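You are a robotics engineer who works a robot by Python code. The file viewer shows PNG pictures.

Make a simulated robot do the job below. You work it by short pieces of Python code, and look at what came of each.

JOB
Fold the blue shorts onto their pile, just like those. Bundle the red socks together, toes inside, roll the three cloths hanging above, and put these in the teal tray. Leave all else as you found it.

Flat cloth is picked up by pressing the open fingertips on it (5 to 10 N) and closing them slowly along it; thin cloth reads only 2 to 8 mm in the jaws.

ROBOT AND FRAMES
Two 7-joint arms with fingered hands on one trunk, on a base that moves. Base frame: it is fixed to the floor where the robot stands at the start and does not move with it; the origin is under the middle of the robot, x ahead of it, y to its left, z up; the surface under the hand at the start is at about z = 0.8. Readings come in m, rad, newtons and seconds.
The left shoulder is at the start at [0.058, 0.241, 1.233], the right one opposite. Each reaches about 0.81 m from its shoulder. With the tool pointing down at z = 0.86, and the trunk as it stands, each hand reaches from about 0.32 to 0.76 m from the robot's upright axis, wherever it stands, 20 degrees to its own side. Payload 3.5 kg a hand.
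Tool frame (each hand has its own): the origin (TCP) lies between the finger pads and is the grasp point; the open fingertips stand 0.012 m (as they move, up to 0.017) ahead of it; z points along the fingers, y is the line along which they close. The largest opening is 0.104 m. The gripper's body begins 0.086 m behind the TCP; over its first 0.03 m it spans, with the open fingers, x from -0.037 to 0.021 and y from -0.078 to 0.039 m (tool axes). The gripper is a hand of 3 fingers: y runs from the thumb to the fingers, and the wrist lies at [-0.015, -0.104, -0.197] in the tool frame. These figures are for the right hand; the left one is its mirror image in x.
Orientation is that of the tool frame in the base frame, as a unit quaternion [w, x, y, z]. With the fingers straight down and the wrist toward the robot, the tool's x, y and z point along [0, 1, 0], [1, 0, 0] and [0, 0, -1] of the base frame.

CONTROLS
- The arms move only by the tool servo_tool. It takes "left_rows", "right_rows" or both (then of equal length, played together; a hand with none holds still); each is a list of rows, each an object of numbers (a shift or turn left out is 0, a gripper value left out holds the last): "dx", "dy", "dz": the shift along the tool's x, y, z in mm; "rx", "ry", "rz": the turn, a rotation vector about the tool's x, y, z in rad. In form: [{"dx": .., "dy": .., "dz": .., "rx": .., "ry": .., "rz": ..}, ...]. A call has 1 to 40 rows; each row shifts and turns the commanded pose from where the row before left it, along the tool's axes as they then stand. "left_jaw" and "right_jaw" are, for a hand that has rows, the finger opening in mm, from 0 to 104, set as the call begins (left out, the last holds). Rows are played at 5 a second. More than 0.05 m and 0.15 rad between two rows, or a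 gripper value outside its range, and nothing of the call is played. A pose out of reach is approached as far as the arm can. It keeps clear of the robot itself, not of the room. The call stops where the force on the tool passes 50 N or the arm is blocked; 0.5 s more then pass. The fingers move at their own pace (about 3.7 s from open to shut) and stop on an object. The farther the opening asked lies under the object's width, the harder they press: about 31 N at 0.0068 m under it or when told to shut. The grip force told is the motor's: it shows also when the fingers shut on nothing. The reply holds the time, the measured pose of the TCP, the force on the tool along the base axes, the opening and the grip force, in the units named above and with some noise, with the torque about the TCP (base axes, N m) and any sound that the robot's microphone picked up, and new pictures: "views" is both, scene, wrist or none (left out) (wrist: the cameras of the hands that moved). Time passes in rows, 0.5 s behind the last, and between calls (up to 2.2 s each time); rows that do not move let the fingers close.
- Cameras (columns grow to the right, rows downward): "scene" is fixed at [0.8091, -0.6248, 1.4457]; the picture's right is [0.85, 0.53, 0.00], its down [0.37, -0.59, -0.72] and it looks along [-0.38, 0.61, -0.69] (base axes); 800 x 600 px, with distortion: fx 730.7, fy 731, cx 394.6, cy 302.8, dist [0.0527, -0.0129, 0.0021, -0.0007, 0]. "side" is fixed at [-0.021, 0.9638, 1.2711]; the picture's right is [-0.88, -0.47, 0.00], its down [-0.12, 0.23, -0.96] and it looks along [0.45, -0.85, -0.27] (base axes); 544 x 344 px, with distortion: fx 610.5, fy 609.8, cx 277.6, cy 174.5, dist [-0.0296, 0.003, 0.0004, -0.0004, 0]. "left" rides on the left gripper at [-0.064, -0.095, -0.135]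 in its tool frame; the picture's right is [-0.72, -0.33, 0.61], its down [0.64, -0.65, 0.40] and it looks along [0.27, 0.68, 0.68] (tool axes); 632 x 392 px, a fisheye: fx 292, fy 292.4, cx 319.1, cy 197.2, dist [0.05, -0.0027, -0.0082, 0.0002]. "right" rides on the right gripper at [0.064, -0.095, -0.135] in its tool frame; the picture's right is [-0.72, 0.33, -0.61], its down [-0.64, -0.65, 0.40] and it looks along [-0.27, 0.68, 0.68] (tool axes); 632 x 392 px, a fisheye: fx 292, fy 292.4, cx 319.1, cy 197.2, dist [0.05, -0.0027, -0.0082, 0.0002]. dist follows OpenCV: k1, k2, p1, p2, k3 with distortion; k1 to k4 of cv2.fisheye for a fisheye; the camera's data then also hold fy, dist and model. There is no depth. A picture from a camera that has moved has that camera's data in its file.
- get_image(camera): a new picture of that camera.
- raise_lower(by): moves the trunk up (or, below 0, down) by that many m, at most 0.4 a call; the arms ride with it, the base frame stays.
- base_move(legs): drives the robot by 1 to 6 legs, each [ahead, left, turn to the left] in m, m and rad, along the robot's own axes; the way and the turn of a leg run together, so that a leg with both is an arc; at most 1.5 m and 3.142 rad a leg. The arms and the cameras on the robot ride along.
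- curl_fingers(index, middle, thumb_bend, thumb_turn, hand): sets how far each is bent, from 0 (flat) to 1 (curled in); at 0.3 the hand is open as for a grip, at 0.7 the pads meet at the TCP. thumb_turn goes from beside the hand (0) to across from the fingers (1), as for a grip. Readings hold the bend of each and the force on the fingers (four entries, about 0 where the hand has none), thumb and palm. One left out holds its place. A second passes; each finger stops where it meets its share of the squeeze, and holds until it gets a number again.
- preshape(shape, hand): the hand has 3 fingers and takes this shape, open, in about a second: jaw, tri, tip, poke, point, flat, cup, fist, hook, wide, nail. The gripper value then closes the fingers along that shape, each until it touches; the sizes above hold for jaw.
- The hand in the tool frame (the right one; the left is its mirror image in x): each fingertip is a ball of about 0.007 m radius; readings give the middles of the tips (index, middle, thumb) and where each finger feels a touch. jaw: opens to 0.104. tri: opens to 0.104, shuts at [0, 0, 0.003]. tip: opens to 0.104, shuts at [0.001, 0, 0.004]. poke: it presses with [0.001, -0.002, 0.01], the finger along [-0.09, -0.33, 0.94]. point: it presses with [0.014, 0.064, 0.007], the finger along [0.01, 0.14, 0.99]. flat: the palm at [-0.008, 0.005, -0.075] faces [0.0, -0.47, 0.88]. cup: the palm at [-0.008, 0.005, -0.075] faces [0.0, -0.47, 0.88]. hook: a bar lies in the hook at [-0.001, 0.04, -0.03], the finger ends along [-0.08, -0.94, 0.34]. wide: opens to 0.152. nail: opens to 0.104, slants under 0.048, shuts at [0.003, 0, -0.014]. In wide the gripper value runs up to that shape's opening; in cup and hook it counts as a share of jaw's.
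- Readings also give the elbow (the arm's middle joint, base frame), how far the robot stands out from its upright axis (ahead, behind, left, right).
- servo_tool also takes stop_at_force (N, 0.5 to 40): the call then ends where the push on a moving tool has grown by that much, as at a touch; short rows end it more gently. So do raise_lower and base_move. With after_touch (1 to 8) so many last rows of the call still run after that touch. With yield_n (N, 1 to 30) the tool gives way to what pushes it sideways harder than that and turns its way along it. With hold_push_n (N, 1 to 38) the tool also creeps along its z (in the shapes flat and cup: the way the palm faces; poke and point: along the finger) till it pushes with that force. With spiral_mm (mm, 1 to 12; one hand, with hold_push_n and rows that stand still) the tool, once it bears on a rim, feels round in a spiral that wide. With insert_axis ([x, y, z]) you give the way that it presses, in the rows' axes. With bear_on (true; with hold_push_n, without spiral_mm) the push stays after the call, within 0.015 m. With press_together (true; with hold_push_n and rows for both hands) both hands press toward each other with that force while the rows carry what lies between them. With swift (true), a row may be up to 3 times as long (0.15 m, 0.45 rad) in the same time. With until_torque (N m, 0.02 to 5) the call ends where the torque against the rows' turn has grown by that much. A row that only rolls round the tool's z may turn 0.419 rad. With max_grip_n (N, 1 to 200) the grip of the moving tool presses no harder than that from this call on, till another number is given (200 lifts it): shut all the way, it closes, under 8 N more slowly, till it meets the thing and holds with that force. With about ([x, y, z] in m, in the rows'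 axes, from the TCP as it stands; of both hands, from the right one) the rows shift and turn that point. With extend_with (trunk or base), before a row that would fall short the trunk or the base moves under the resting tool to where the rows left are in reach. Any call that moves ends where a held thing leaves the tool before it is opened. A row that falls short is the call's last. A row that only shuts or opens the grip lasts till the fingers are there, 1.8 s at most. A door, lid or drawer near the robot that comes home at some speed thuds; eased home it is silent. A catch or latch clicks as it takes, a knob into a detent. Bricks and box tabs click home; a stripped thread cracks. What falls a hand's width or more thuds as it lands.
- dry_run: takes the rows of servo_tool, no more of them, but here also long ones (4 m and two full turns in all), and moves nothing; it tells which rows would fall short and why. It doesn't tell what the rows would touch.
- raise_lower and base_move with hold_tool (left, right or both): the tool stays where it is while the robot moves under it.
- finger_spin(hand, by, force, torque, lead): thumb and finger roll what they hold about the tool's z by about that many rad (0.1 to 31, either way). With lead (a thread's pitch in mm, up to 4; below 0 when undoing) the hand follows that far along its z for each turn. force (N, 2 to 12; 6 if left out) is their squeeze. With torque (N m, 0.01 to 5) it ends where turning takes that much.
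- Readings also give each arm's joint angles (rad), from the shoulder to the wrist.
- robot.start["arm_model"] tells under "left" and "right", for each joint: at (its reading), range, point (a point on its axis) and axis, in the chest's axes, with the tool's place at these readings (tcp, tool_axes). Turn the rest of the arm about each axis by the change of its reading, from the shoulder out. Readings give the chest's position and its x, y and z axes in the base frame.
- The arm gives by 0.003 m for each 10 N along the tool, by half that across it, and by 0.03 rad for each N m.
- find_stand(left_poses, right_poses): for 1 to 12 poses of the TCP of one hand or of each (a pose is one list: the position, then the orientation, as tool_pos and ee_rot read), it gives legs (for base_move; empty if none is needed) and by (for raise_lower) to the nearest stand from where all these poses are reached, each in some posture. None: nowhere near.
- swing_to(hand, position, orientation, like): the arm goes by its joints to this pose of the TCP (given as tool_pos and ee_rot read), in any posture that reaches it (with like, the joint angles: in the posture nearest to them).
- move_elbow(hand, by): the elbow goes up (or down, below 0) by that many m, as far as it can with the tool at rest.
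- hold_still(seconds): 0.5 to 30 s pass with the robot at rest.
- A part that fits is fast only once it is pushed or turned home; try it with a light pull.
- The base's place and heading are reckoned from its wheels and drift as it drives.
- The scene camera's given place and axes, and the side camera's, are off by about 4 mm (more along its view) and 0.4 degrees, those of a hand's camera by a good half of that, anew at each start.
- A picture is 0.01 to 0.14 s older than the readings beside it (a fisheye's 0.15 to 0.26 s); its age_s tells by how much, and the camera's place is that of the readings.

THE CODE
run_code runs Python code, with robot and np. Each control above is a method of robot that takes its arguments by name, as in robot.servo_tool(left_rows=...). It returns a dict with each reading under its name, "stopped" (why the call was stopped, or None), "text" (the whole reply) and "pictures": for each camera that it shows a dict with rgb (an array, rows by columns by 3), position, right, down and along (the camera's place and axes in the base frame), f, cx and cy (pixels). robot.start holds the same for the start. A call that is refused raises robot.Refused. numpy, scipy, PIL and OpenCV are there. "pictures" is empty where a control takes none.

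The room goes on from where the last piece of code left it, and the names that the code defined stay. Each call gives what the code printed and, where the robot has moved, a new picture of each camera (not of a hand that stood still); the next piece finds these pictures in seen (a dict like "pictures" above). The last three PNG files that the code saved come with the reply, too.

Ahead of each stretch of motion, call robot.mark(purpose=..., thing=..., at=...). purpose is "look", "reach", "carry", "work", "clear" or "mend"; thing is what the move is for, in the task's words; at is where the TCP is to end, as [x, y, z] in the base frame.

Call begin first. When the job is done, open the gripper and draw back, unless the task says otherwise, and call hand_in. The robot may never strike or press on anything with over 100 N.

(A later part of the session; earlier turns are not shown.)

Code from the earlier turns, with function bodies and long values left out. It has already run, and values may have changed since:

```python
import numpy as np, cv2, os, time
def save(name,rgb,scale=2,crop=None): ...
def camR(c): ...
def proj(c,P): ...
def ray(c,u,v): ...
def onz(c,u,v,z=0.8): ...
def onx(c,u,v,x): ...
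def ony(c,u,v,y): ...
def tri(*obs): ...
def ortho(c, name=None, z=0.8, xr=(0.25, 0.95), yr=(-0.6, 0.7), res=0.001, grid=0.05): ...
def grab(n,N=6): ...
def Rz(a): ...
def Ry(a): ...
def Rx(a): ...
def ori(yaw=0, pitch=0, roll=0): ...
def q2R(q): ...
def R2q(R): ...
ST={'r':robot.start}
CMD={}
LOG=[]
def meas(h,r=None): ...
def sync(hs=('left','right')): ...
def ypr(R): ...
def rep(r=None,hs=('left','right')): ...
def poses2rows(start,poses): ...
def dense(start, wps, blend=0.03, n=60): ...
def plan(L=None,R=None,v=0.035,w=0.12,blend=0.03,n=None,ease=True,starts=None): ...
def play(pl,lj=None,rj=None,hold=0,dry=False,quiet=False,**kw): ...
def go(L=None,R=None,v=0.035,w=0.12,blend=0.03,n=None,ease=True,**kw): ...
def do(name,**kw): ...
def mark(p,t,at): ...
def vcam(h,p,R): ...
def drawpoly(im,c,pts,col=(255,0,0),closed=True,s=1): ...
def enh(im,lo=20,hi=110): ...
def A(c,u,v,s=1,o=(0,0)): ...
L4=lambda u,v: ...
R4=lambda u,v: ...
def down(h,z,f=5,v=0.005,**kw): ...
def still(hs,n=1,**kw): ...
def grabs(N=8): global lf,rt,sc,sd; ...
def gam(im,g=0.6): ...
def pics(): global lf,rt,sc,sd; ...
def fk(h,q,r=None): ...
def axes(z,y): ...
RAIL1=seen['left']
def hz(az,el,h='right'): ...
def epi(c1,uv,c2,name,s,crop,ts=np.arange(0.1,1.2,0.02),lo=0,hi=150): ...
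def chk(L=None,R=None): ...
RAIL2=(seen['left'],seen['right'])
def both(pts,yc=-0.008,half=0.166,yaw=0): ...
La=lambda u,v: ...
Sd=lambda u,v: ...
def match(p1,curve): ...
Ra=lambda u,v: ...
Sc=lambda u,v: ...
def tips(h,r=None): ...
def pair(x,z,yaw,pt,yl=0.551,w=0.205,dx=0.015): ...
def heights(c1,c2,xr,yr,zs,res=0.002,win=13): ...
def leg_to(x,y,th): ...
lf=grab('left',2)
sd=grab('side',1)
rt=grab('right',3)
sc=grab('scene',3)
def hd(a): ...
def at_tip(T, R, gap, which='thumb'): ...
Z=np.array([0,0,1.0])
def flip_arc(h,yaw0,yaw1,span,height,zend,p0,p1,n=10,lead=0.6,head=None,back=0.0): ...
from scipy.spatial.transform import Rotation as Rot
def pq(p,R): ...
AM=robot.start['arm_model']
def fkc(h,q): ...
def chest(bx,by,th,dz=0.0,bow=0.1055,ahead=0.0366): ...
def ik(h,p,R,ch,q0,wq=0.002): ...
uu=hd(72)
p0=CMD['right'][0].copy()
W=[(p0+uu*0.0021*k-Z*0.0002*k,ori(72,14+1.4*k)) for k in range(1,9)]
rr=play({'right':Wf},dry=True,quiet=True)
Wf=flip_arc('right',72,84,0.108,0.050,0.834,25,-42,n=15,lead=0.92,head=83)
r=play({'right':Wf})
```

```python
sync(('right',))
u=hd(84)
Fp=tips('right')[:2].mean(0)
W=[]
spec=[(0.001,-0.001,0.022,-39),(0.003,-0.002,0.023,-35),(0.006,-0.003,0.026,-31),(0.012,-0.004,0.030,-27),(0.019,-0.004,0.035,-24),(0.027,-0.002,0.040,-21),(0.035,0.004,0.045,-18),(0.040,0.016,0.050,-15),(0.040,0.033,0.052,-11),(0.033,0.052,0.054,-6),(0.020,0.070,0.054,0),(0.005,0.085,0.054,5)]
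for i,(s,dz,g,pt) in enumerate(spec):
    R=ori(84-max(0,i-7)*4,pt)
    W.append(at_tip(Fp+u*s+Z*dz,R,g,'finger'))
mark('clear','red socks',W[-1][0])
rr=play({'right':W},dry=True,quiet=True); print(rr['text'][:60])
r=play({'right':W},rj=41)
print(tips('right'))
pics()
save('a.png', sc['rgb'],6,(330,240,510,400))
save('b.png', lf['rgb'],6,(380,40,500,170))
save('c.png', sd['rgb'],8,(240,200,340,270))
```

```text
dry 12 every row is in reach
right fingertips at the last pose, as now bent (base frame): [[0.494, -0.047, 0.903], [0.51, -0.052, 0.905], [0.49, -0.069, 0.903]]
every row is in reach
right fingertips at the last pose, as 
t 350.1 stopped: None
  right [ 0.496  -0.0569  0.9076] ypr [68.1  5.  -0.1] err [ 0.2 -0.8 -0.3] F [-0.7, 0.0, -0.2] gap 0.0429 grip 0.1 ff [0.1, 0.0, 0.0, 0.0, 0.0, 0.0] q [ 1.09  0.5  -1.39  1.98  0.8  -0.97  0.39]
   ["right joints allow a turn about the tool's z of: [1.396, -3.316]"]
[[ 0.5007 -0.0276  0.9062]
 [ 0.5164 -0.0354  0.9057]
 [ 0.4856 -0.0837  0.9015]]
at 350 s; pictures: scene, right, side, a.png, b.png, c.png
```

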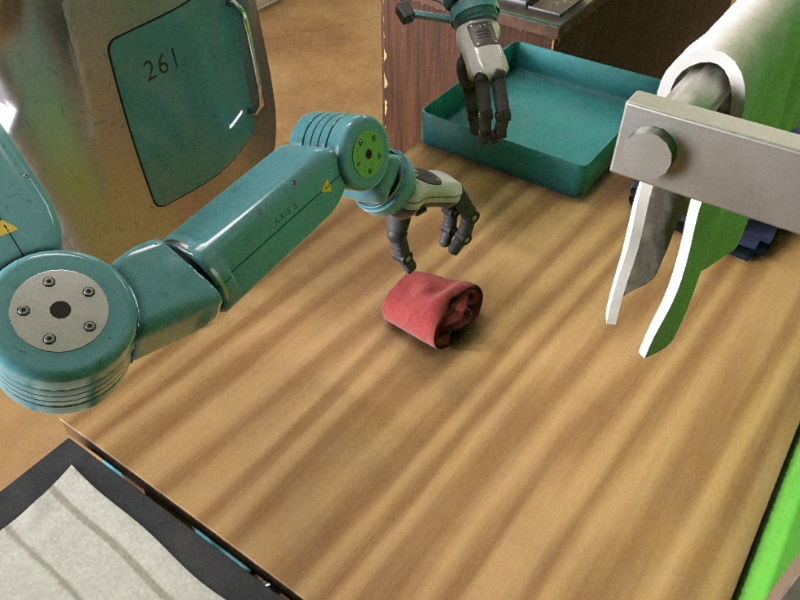

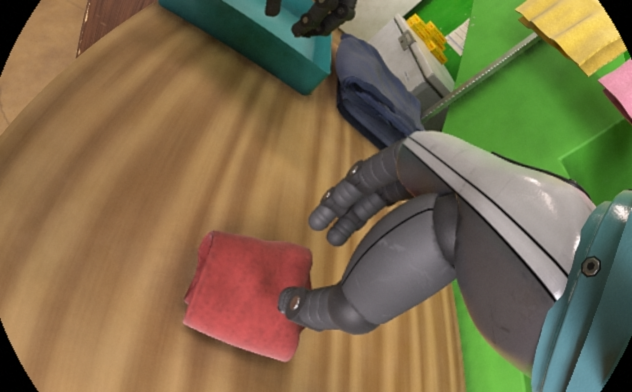

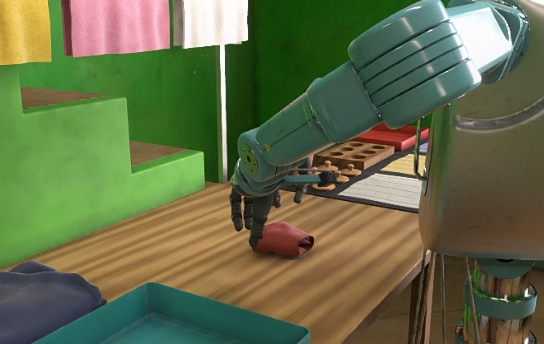

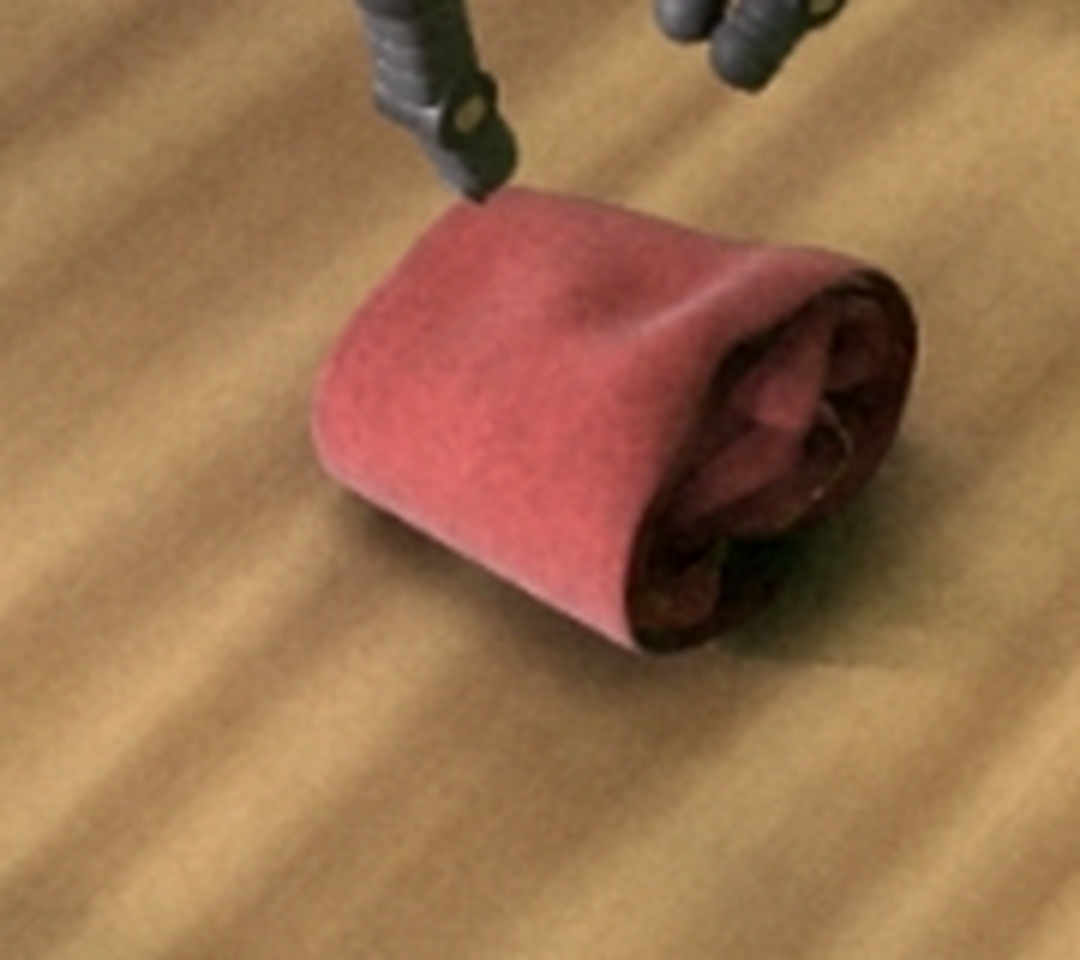

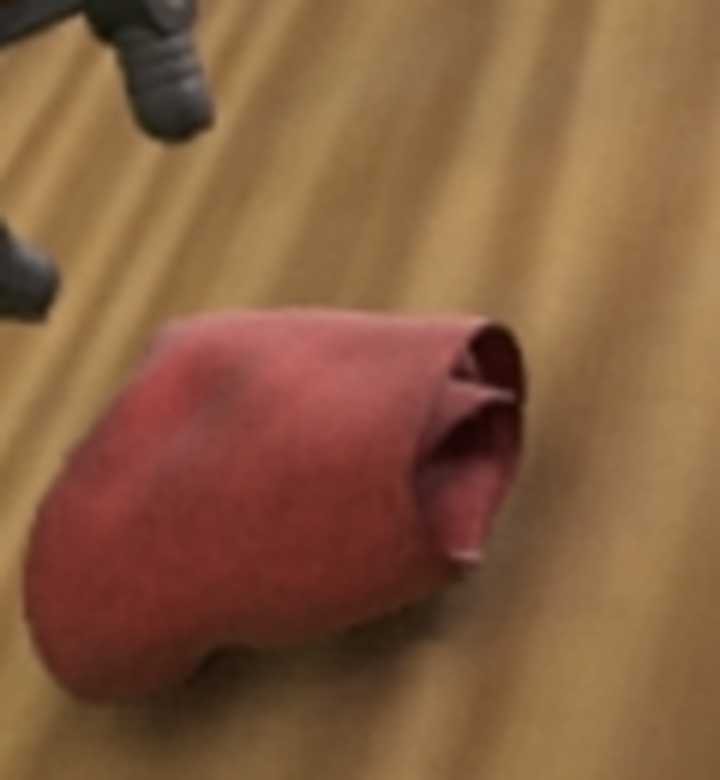

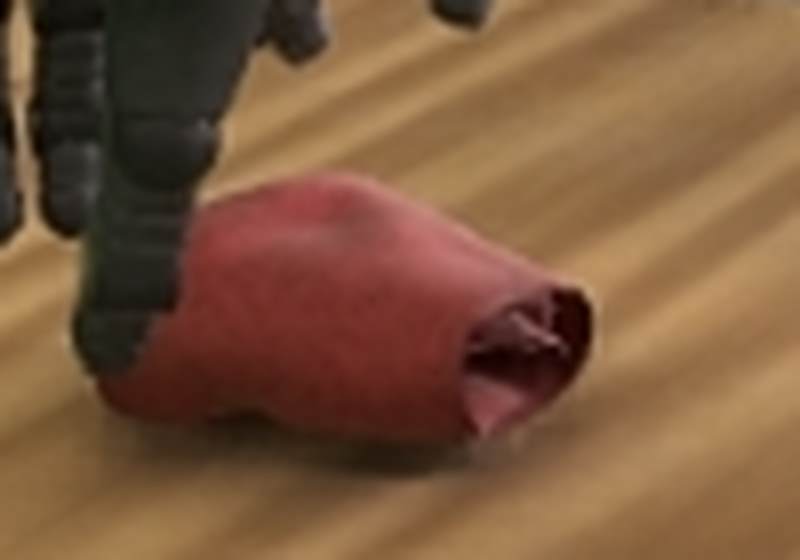

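```python
ortho(rt,'o1.png',z=0.822,xr=(0.42,0.60),yr=(-0.14,0.06),res=0.0004,grid=0.02)
save('b.png', sd['rgb'],4,(0,0,272,100))
save('c.png', sc['rgb'],3,(580,0,800,380))
print(type(RAIL1), RAIL1['position'] if isinstance(RAIL1,dict) else None, RAIL2['position'] if isinstance(RAIL2,dict) else None)
```

```text
<class 'dict'> [0.4636 0.1318 1.4783] None
at 350 s; pictures: o1.png, b.png, c.png
```

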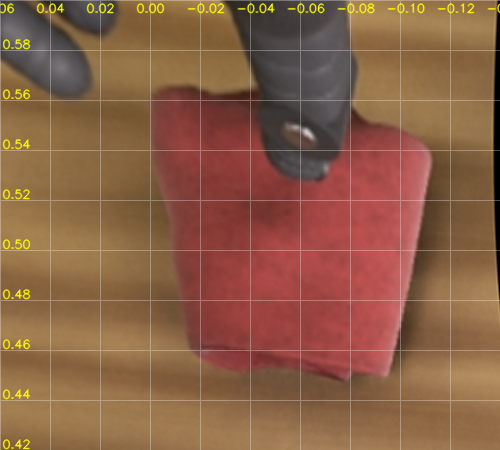

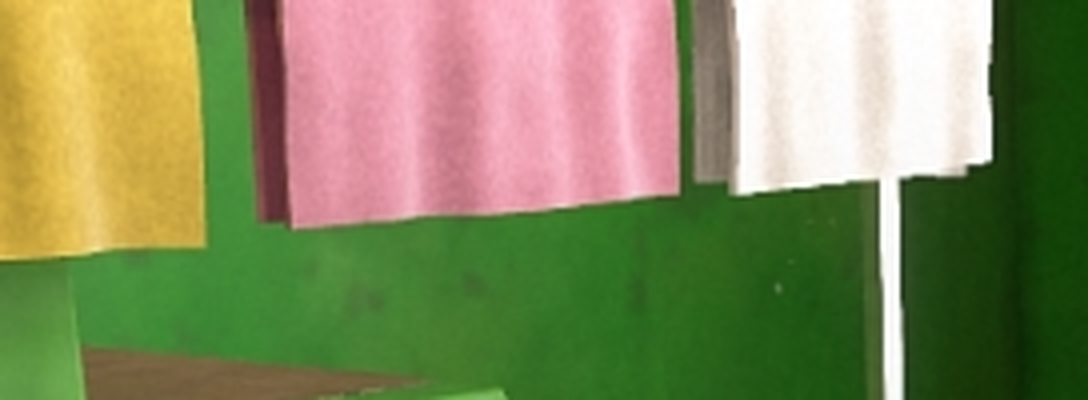

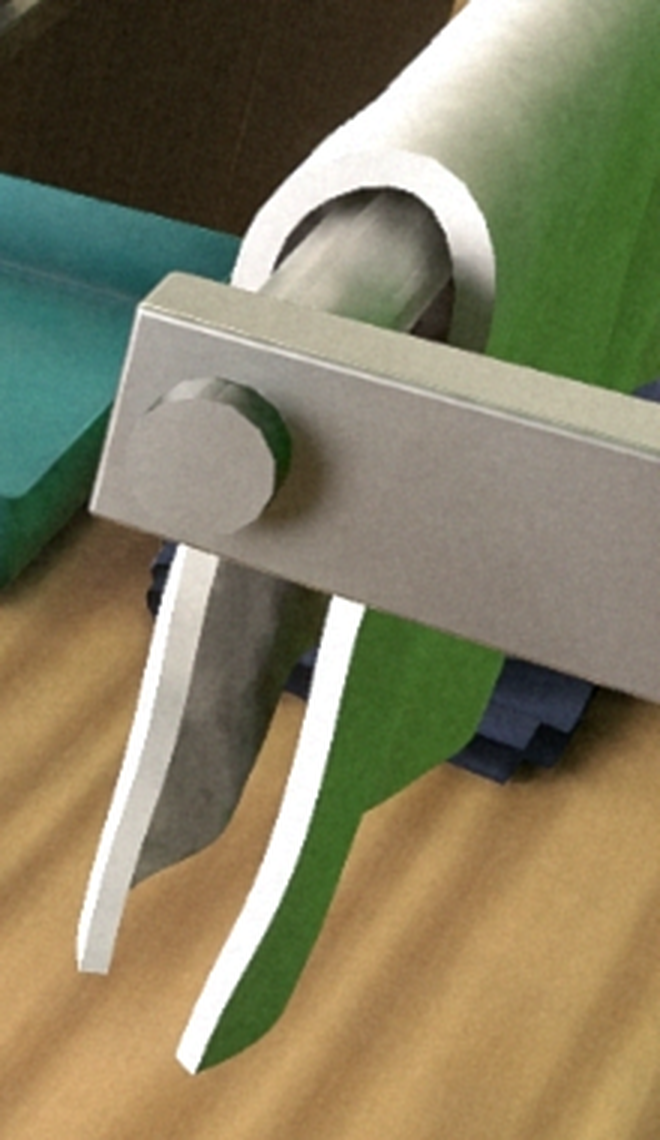

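```python
print(tri((sc,610.7,324),(sd,248,40.3)))
print(tri((sc,643.3,355),(sd,241.5,43.8)))
for nm,(uu_,vv_) in dict(wl=(183.8,48.5),pr=(170,48.5),pl=(73,57.3),yr=(51.5,61.8)).items():
    print(nm,[np.round(onx(sd,uu_,vv_,x),3) for x in (0.755,0.77,0.785)])
save('a.png',RAIL1['rgb'],2)
save('b.png',rt['rgb'],4,(480,0,632,160))
print(ST['r']['text'][:1500])
```

```text
(array([ 0.7639, -0.3602,  1.1927]), [0.002, 0.002])
(array([ 0.7832, -0.3619,  1.1835]), [0.0015, 0.0015])
wl [array([ 0.755, -0.086,  1.188]), array([ 0.77 , -0.107,  1.186]), array([ 0.785, -0.127,  1.185])]
pr [array([ 0.755, -0.04 ,  1.191]), array([ 0.77 , -0.06 ,  1.189]), array([ 0.785, -0.079,  1.188])]
pl [array([0.755, 0.22 , 1.192]), array([0.77 , 0.205, 1.19 ]), array([0.785, 0.191, 1.189])]
yr [array([0.755, 0.266, 1.188]), array([0.77 , 0.252, 1.186]), array([0.785, 0.239, 1.185])]
time_s: 350.1
left_tool_pos: [0.4449, 0.179, 0.9302]
left_ee_rot: [0.112, 0.91, 0.396, 0.051]
left_ft_force: [0.6, 0.7, -0.2]
left_moment: [-0.08, 0.05, -0.08]
left_finger_gap: 0.0307
left_finger_force: 0.0
left_shape: jaw
left_bend: [0.58, 0.59, 0.58, 1.0]
left_finger forces: [0.0, 0.1, 0.0, 0.0, 0.1, 0.0]
left_fingertips: [[-0.0058, 0.0222, 0.0043], [0.0109, 0.0223, 0.0039], [-0.0002, -0.023, 0.0031]]
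left_joint angles: [1.969, 1.518, -2.409, 2.22, 1.489, -0.251, -0.304]
left_elbow: [0.134, 0.424, 1.222]
right_tool_pos: [0.496, -0.0569, 0.9076]
right_ee_rot: [0.009, 0.19, 0.981, 0.043]
right_ft_force: [-0.7, 0.0, -0.2]
right_moment: [0.05, -0.08, -0.06]
right_finger_gap: 0.0429
right_finger_force: 0.1
right_shape: jaw
right_bend: [0.54, 0.54, 0.53, 1.0]
right_finger forces: [0.1, 0.0, 0.0, 0.0, 0.0, 0.0]
right_fingertips: [[0.0066, 0.0287, 0.0039], [-0.0109, 0.0273, 0.0043], [-0.0004, -0.0292, 0.0036]]
right_joint angles: [1.089, 0.499, -1.386, 1.977, 0.796, -0.974, 0.393]
right_elbow: [0.423, -0.452, 1.083]
right joints allow a turn about the tool's z of: [1.396, -3.316]
trunk travel left (down, up): [-0.329, 0.425]
robot x, y, heading: [0.0932, -0.1248, 0.109]
stands out: [0.45, 0.24, 0.61, 0.42]
chest position: [0.1314, -0.1203, 1.2348]
chest axes: [[0.9888, 0.1055, -0.1054], [-0.1061, 0.9944, -0.0001], [0.1048, 0.0113, 0.9944]]
at 350 s; pictures: a.png, b.png
```

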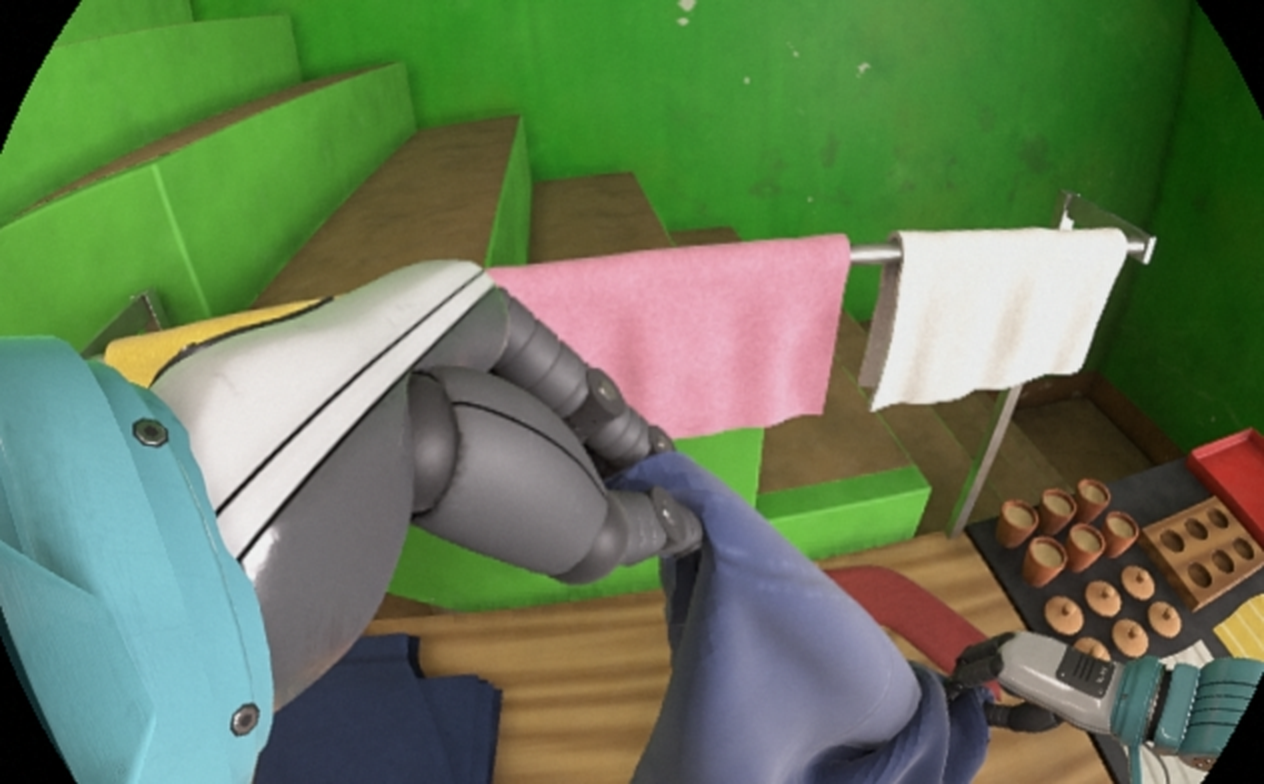

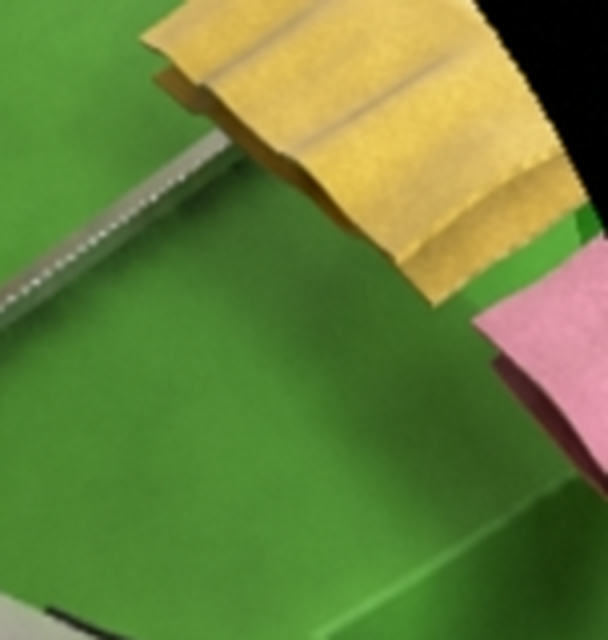

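```python
import cv2
bx,by,bt=ST['r']['robot x, y, heading']
def ring(r,z,n=36): return [(bx+r*np.cos(a),by+r*np.sin(a),z) for a in np.linspace(0,2*np.pi,n,endpoint=False)]
def overlay(c,sets,scale,crop,name):
    x0,y0,x1,y1=crop
    im=cv2.resize(np.ascontiguousarray(c['rgb'][y0:y1,x0:x1]),None,fx=scale,fy=scale,interpolation=cv2.INTER_CUBIC)
    for P,col in sets:
        for p in P:
            uv=np.array(proj(c,np.array(p,float))).ravel()[:2]
            cv2.circle(im,(int((uv[0]-x0+0.5)*scale),int((uv[1]-y0+0.5)*scale)),2,col,-1)
    from PIL import Image
    Image.fromarray(im).save(name)
edge=[(0.266+0.064*y,y,0.8) for y in np.arange(-0.4,0.6,0.02)]
overlay(sd,[(ring(0.06,0.8),(255,0,0)),(ring(0.15,0.905),(0,255,0)),(edge,(0,0,255))],4,(330,100,544,344),'a.png')
overlay(sc,[(ring(0.06,0.8),(255,0,0)),(ring(0.15,0.905),(0,255,0)),(edge,(0,0,255))],3,(0,100,330,440),'b.png')
print([l[:300] for l in LOG if 'bump' in l or 'crawl' in l][:3])
```

```text
[]
at 350 s; pictures: a.png, b.png
```

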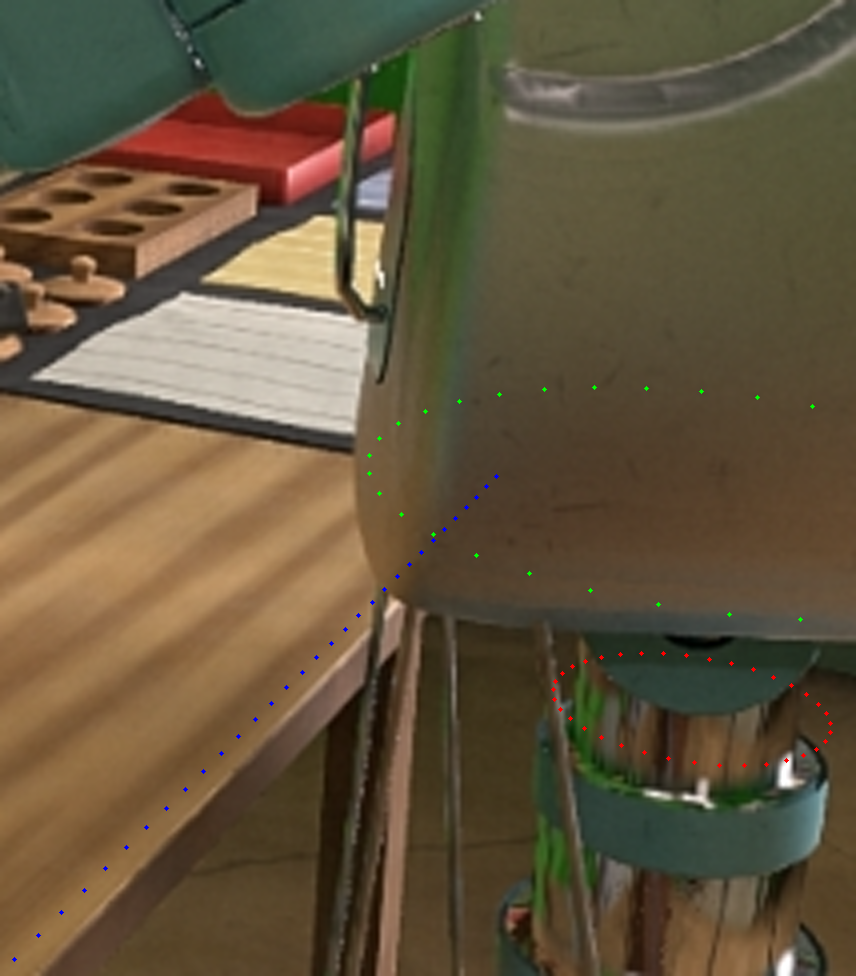

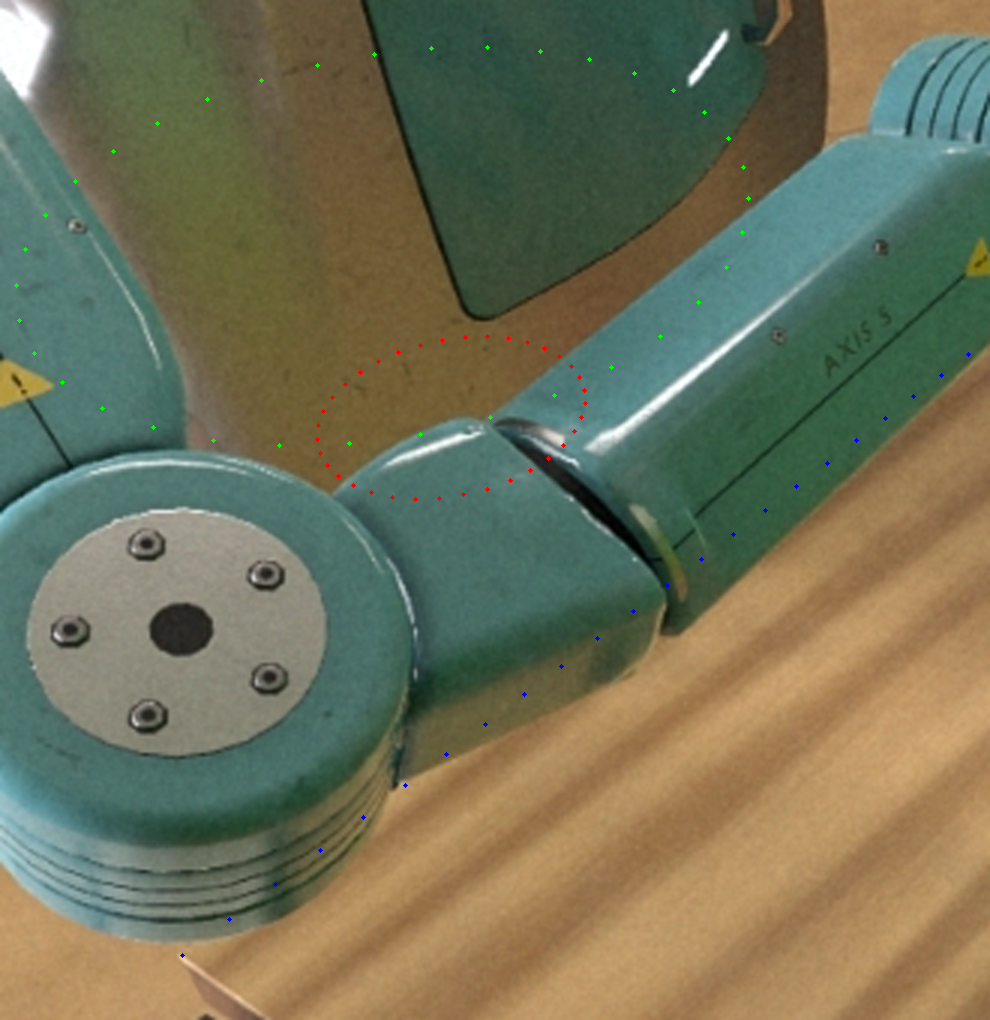

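```python
def Rax(ax,deg): return Rot.from_euler(ax,deg,degrees=True).as_matrix()
def grip_ori(h,pitch,splay=0.0,head=0.0):
    # splay: turn about the pinch axis so that the wrist goes outward
    s=1 if h=='right' else -1
    return Rax('z',head)@ori(0,pitch)@Rax('y',s*splay)
for h in ('right','left'):
    R=grip_ori(h,130,20); s=1 if h=='right' else -1
    print(h,R[:,2],R[:,1],'wrist',R@np.array([-0.015*s,-0.104,-0.197]),'cam',R@np.array([0.064*s,-0.095,-0.135]))
for pt in (115,130):
    rr=robot.find_stand(right_poses=[pq((0.765,-0.30,1.205),grip_ori('right',pt,20))],left_poses=[pq((0.768,-0.17,1.205),grip_ori('left',pt,20))]); print(pt,rr['text'])
    rr=robot.find_stand(right_poses=[pq((0.765,-0.30,1.205),grip_ori('right',pt,20))]); print(pt,rr['text'])
q0R=np.array([0.9,0.3,-0.3,1.2,0.3,0.9,0.0])
def best_ik(h,p,R,ch,n=8,seed=0):
    rng=np.random.default_rng(seed); lo,hi=np.array(AM[h]['range']).T; out=[]
    for i in range(n):
        q,e,m,j=ik(h,p,R,ch,lo+(hi-lo)*rng.uniform(0.25,0.75,7),wq=0.0005)
        out.append((round(e*1000,1),round(m,2),j,q))
    out.sort(key=lambda o:(o[0]>1 and o[0],-o[1])); return out
for st in [(0.11,-0.15,0,0),(0.11,-0.15,0,-0.07),(0.11,-0.15,-0.08,-0.07)]:
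    for pt in (110,120,130):
        o=[]
        for h,p in (('right',(0.765,-0.30,1.205)),('left',(0.768,-0.17,1.205))):
            b=best_ik(h,p,grip_ori(h,pt,20),chest(*st),n=4)[0]; o.append((b[0],b[1],b[2],np.round(b[3],2)))
        print(st,pt,o)
```

```text
right [0.7198 0.342  0.604 ] [-0.6428  0.      0.766 ] wrist [-0.071  -0.0815 -0.1954] cam [-0.0529  0.014  -0.1684]
left [ 0.7198 -0.342   0.604 ] [-0.6428  0.      0.766 ] wrist [-0.071   0.0815 -0.1954] cam [-0.0529 -0.014  -0.1684]
115 legs: []
by: -0.3
115 legs: []
by: -0.1
130 legs: []
by: -0.3
130 legs: []
by: -0.2
(0.11, -0.15, 0, 0) 110 [(np.float64(0.0), np.float64(0.9), 2, array([ 0.97,  0.5 , -0.97,  1.27,  0.99,  0.98, -0.3 ])), (np.float64(0.0), np.float64(0.47), 2, array([ 1.02,  0.07, -1.  ,  1.02,  0.93,  0.97, -0.51]))]
(0.11, -0.15, 0, 0) 120 [(np.float64(0.0), np.float64(0.77), 6, array([ 1.04,  0.4 , -1.03,  1.  ,  0.86,  1.24, -0.2 ])), (np.float64(0.0), np.float64(0.36), 2, array([ 1.13, -0.05, -1.09,  0.65,  0.84,  1.28, -0.35]))]
(0.11, -0.15, 0, 0) 130 [(np.float64(0.0), np.float64(0.45), 6, array([ 1.15,  0.23, -1.1 ,  0.57,  0.81,  1.56, -0.07])), (np.float64(13.3), np.float64(0.16), 4, array([ 1.24, -0.21, -1.19,  0.2 ,  0.85,  1.55, -0.21]))]
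(0.11, -0.15, 0, -0.07) 110 [(np.float64(0.0), np.float64(0.94), 2, array([ 1.03,  0.53, -0.89,  1.41,  1.07,  0.8 , -0.38])), (np.float64(0.0), np.float64(0.49), 2, array([ 1.07,  0.08, -0.91,  1.18,  1.  ,  0.78, -0.61]))]
(0.11, -0.15, 0, -0.07) 120 [(np.float64(0.0), np.float64(0.87), 2, array([ 1.1 ,  0.46, -0.97,  1.18,  0.92,  1.05, -0.25])), (np.float64(0.0), np.float64(0.44), 2, array([ 1.17,  0.03, -1.02,  0.91,  0.87,  1.06, -0.45]))]
(0.11, -0.15, 0, -0.07) 130 [(np.float64(0.0), np.float64(0.68), 6, array([ 1.18,  0.35, -1.03,  0.88,  0.82,  1.33, -0.15])), (np.float64(0.0), np.float64(0.25), 2, array([ 1.31, -0.15, -1.13,  0.38,  0.83,  1.43, -0.25]))]
(0.11, -0.15, -0.08, -0.07) 110 [(np.float64(0.0), np.float64(0.81), 2, array([ 1.09,  0.41, -0.94,  1.29,  1.01,  0.81, -0.31])), (np.float64(0.0), np.float64(0.59), 2, array([ 1.01,  0.19, -0.84,  1.31,  1.04,  0.74, -0.69]))]
(0.11, -0.15, -0.08, -0.07) 120 [(np.float64(0.0), np.float64(0.73), 2, array([ 1.16,  0.33, -1.02,  1.04,  0.88,  1.08, -0.19])), (np.float64(0.0), np.float64(0.57), 2, array([ 1.1 ,  0.17, -0.96,  1.08,  0.89,  1.01, -0.52]))]
(0.11, -0.15, -0.08, -0.07) 130 [(np.float64(0.0), np.float64(0.58), 2, array([ 1.26,  0.18, -1.09,  0.65,  0.81,  1.4 , -0.07])), (np.float64(0.0), np.float64(0.47), 2, array([ 1.21,  0.07, -1.05,  0.74,  0.81,  1.3 , -0.39]))]
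at 350 s; pictures: scene, side
```

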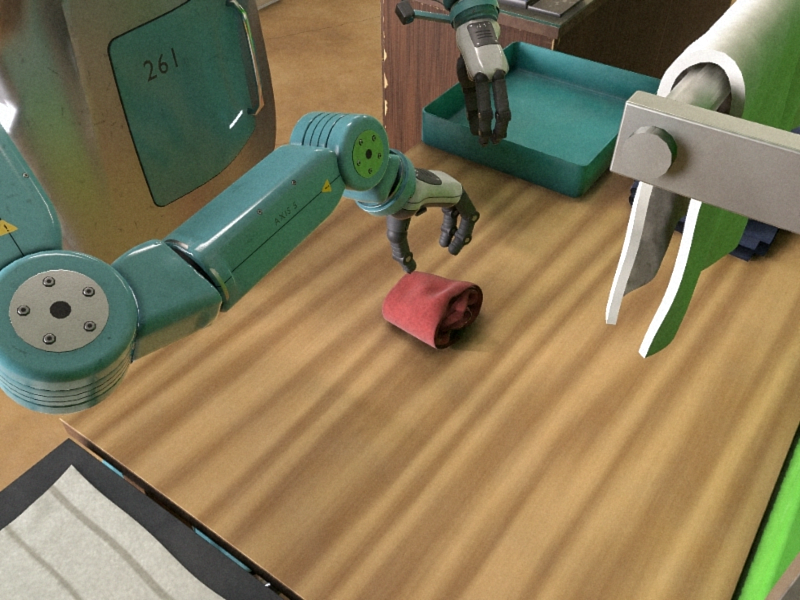

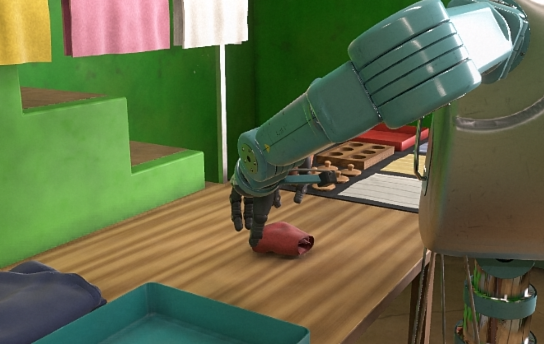

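```python
Rb=Rax('z',np.degrees(bt))
def body(p): return Rb.T@(np.array(p)-np.array([bx,by,0]))
for z in (0.84,0.86,0.88,0.90,0.92):
    print(z,[np.round(body(onz(sd,u_,v_,z)),3) for u_,v_ in ((435,252),(505,258.5))],[np.round(body(onz(sc,u_,v_,z)),3) for u_,v_ in ((120,279),(60,262),(200,248))])
```

```text
0.84 [array([0.119, 0.028, 0.84 ]), array([-0.002,  0.013,  0.84 ])] [array([ 0.06 , -0.116,  0.84 ]), array([-0.028, -0.123,  0.84 ]), array([ 0.111, -0.025,  0.84 ])]
0.86 [array([0.114, 0.077, 0.86 ]), array([-0.001,  0.063,  0.86 ])] [array([ 0.08 , -0.131,  0.86 ]), array([-0.006, -0.138,  0.86 ]), array([ 0.129, -0.043,  0.86 ])]
0.88 [array([0.108, 0.127, 0.88 ]), array([-0.001,  0.113,  0.88 ])] [array([ 0.099, -0.146,  0.88 ]), array([ 0.017, -0.153,  0.88 ]), array([ 0.147, -0.061,  0.88 ])]
0.9 [array([0.103, 0.176, 0.9  ]), array([-0.001,  0.163,  0.9  ])] [array([ 0.119, -0.161,  0.9  ]), array([ 0.039, -0.168,  0.9  ]), array([ 0.165, -0.079,  0.9  ])]
0.92 [array([0.098, 0.226, 0.92 ]), array([-0.001,  0.214,  0.92 ])] [array([ 0.139, -0.177,  0.92 ]), array([ 0.062, -0.183,  0.92 ]), array([ 0.183, -0.097,  0.92 ])]
at 350 s; pictures: none, as the robot has not moved
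```

```python
mark('reach','white cloth',(0.765,-0.30,1.20))
lg=leg_to(0.105,-0.14,-0.08); print(lg)
r=do('base_move',legs=[lg]); print(r['stopped'],r['robot x, y, heading'])
r=do('raise_lower',by=-0.055); print(r['stopped'],r['chest position'],r['chest axes'])
sync(); rep()
PIT=127
pre={'right':(np.array([0.735,-0.305,1.15]),grip_ori('right',PIT,14,-2.5)),'left':(np.array([0.74,-0.16,1.15]),grip_ori('left',PIT,14,-2.5))}
mid={'right':(np.array([0.62,-0.29,0.97]),ori(25,55)),'left':(np.array([0.63,-0.06,0.98]),ori(-35,60))}
pl=plan(L=[mid['left'],pre['left']],R=[mid['right'],pre['right']],v=0.04,w=0.13,blend=0.1)
rr=play(pl,dry=True,quiet=True); print(rr['text'][:900])
```

```text
[0.011595618193509993, -0.015392395561901329, -0.189]
None [0.1076, -0.1406, -0.083]
None [0.1582, -0.1435, 1.1807] [[0.9858, -0.0796, -0.1481], [0.0805, 0.9968, 0.0001], [0.1476, -0.012, 0.989]]
t 352.7 stopped: None
  left [0.5065 0.0935 0.8759] ypr [-53.7  14.2   0.3] err [0. 0. 0.] F [0.2, 0.7, 0.4] gap 0.0307 grip 0.2 ff [0.0, 0.0, 0.0, 0.0, 0.0, 0.0] q [ 1.61  1.58 -2.01  2.27  1.43 -0.27 -0.28]
  right [ 0.5132 -0.1475  0.8533] ypr [57.5  4.9  0.1] err [0. 0. 0.] F [-0.4, 0.0, 0.3] gap 0.0429 grip 0.1 ff [0.0, 0.1, 0.0, 0.0, 0.1, 0.0] q [ 0.89  0.44 -1.14  2.03  0.73 -1.15  0.24]
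dry 19 every row is in reach
left fingertips at the last pose, as now bent (base frame): [[0.73, -0.166, 1.167], [0.734, -0.149, 1.17], [0.757, -0.161, 1.132]]
right fingertips at the last pose, as now bent (base frame): [[0.72, -0.298, 1.173], [0.722, -0.314, 1.176], [0.754, -0.305, 1.128]]
every row is in reach
left fingertips at the last pose, as now bent (base frame): [[0.73, -0.166, 1.167], [0.734, -0.149, 1.17], [0.757, -0.161, 1.132]]
right fingertips at the last pose, as now bent (base frame): [[0.72, -0.298, 1.173], [0.722, -0.314, 1.176], [0.754, -0.305, 1.128]]
at 353 s; pictures: scene, right, left, side
```

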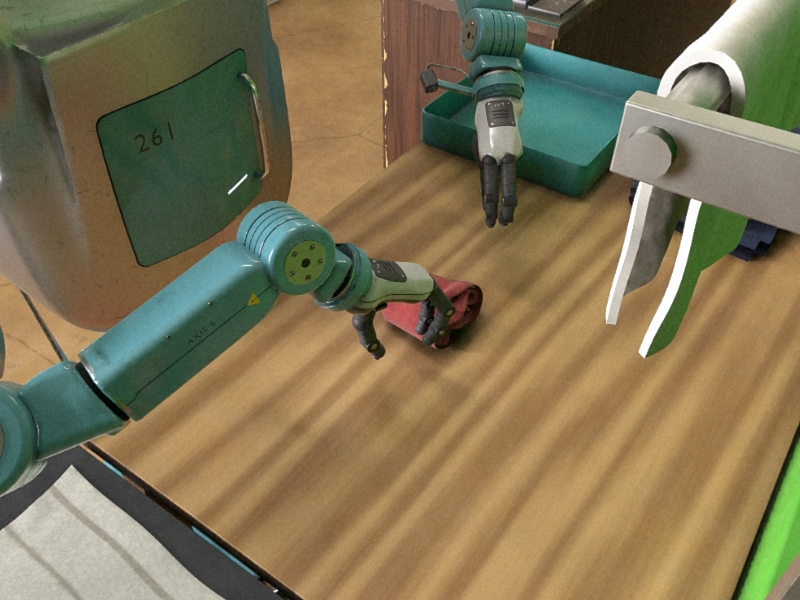

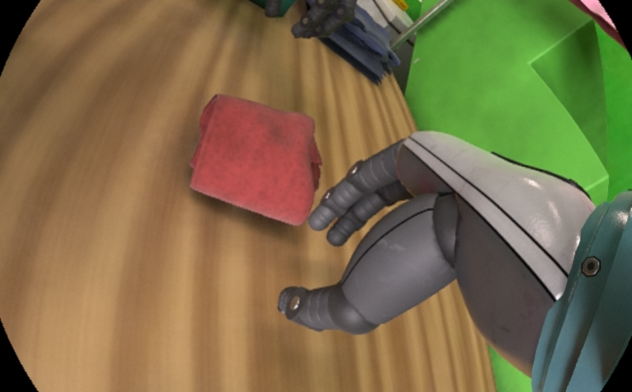

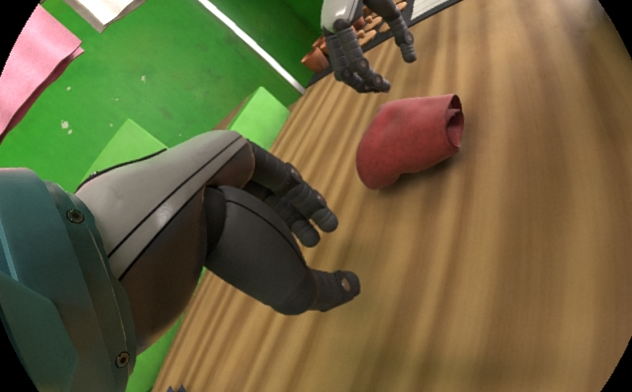

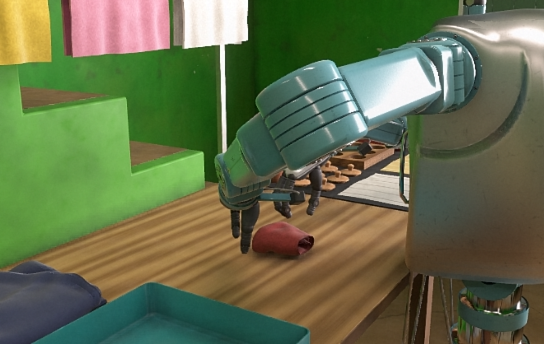

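```python
mark('reach','white cloth',pre['right'][0])
r=play(pl,lj=28,rj=28)
print(r['left_elbow'],r['right_elbow'])
pics()
save('a.png', lf['rgb'],2)
save('b.png', rt['rgb'],2)
save('c.png', sd['rgb'],5,(150,0,290,110))
```

```text
t 357.5 stopped: None
  left [ 0.7407 -0.16    1.1491] ypr [-13.9 126.    8.5] err [ 0.7  0.  -0.9] F [-1.9, 1.1, 1.8] gap 0.0285 grip 0.0 ff [0.1, 0.0, 0.0, 0.0, 0.0, 0.0] q [ 1.11  0.14 -1.2   0.93 -2.17 -1.4   2.55]
  right [ 0.7343 -0.3054  1.15  ] ypr [  8.5 126.5  -8.3] err [-0.7 -0.4  0. ] F [-4.4, -3.0, 2.4] gap 0.0274 grip 0.1 ff [0.1, 0.0, 0.1, 0.0, 0.0, 0.1] q [ 0.81 -0.04 -0.18  1.   -0.08  1.21  0.08]
   ["left joints allow a turn about the tool's z of: [2.443, -0.698]", "right joints allow a turn about the tool's z of: [0.873, -1.92]"]
[0.452, 0.089, 1.013] [0.367, -0.386, 0.957]
at 358 s; pictures: scene, right, left, side, a.png, b.png, c.png
```

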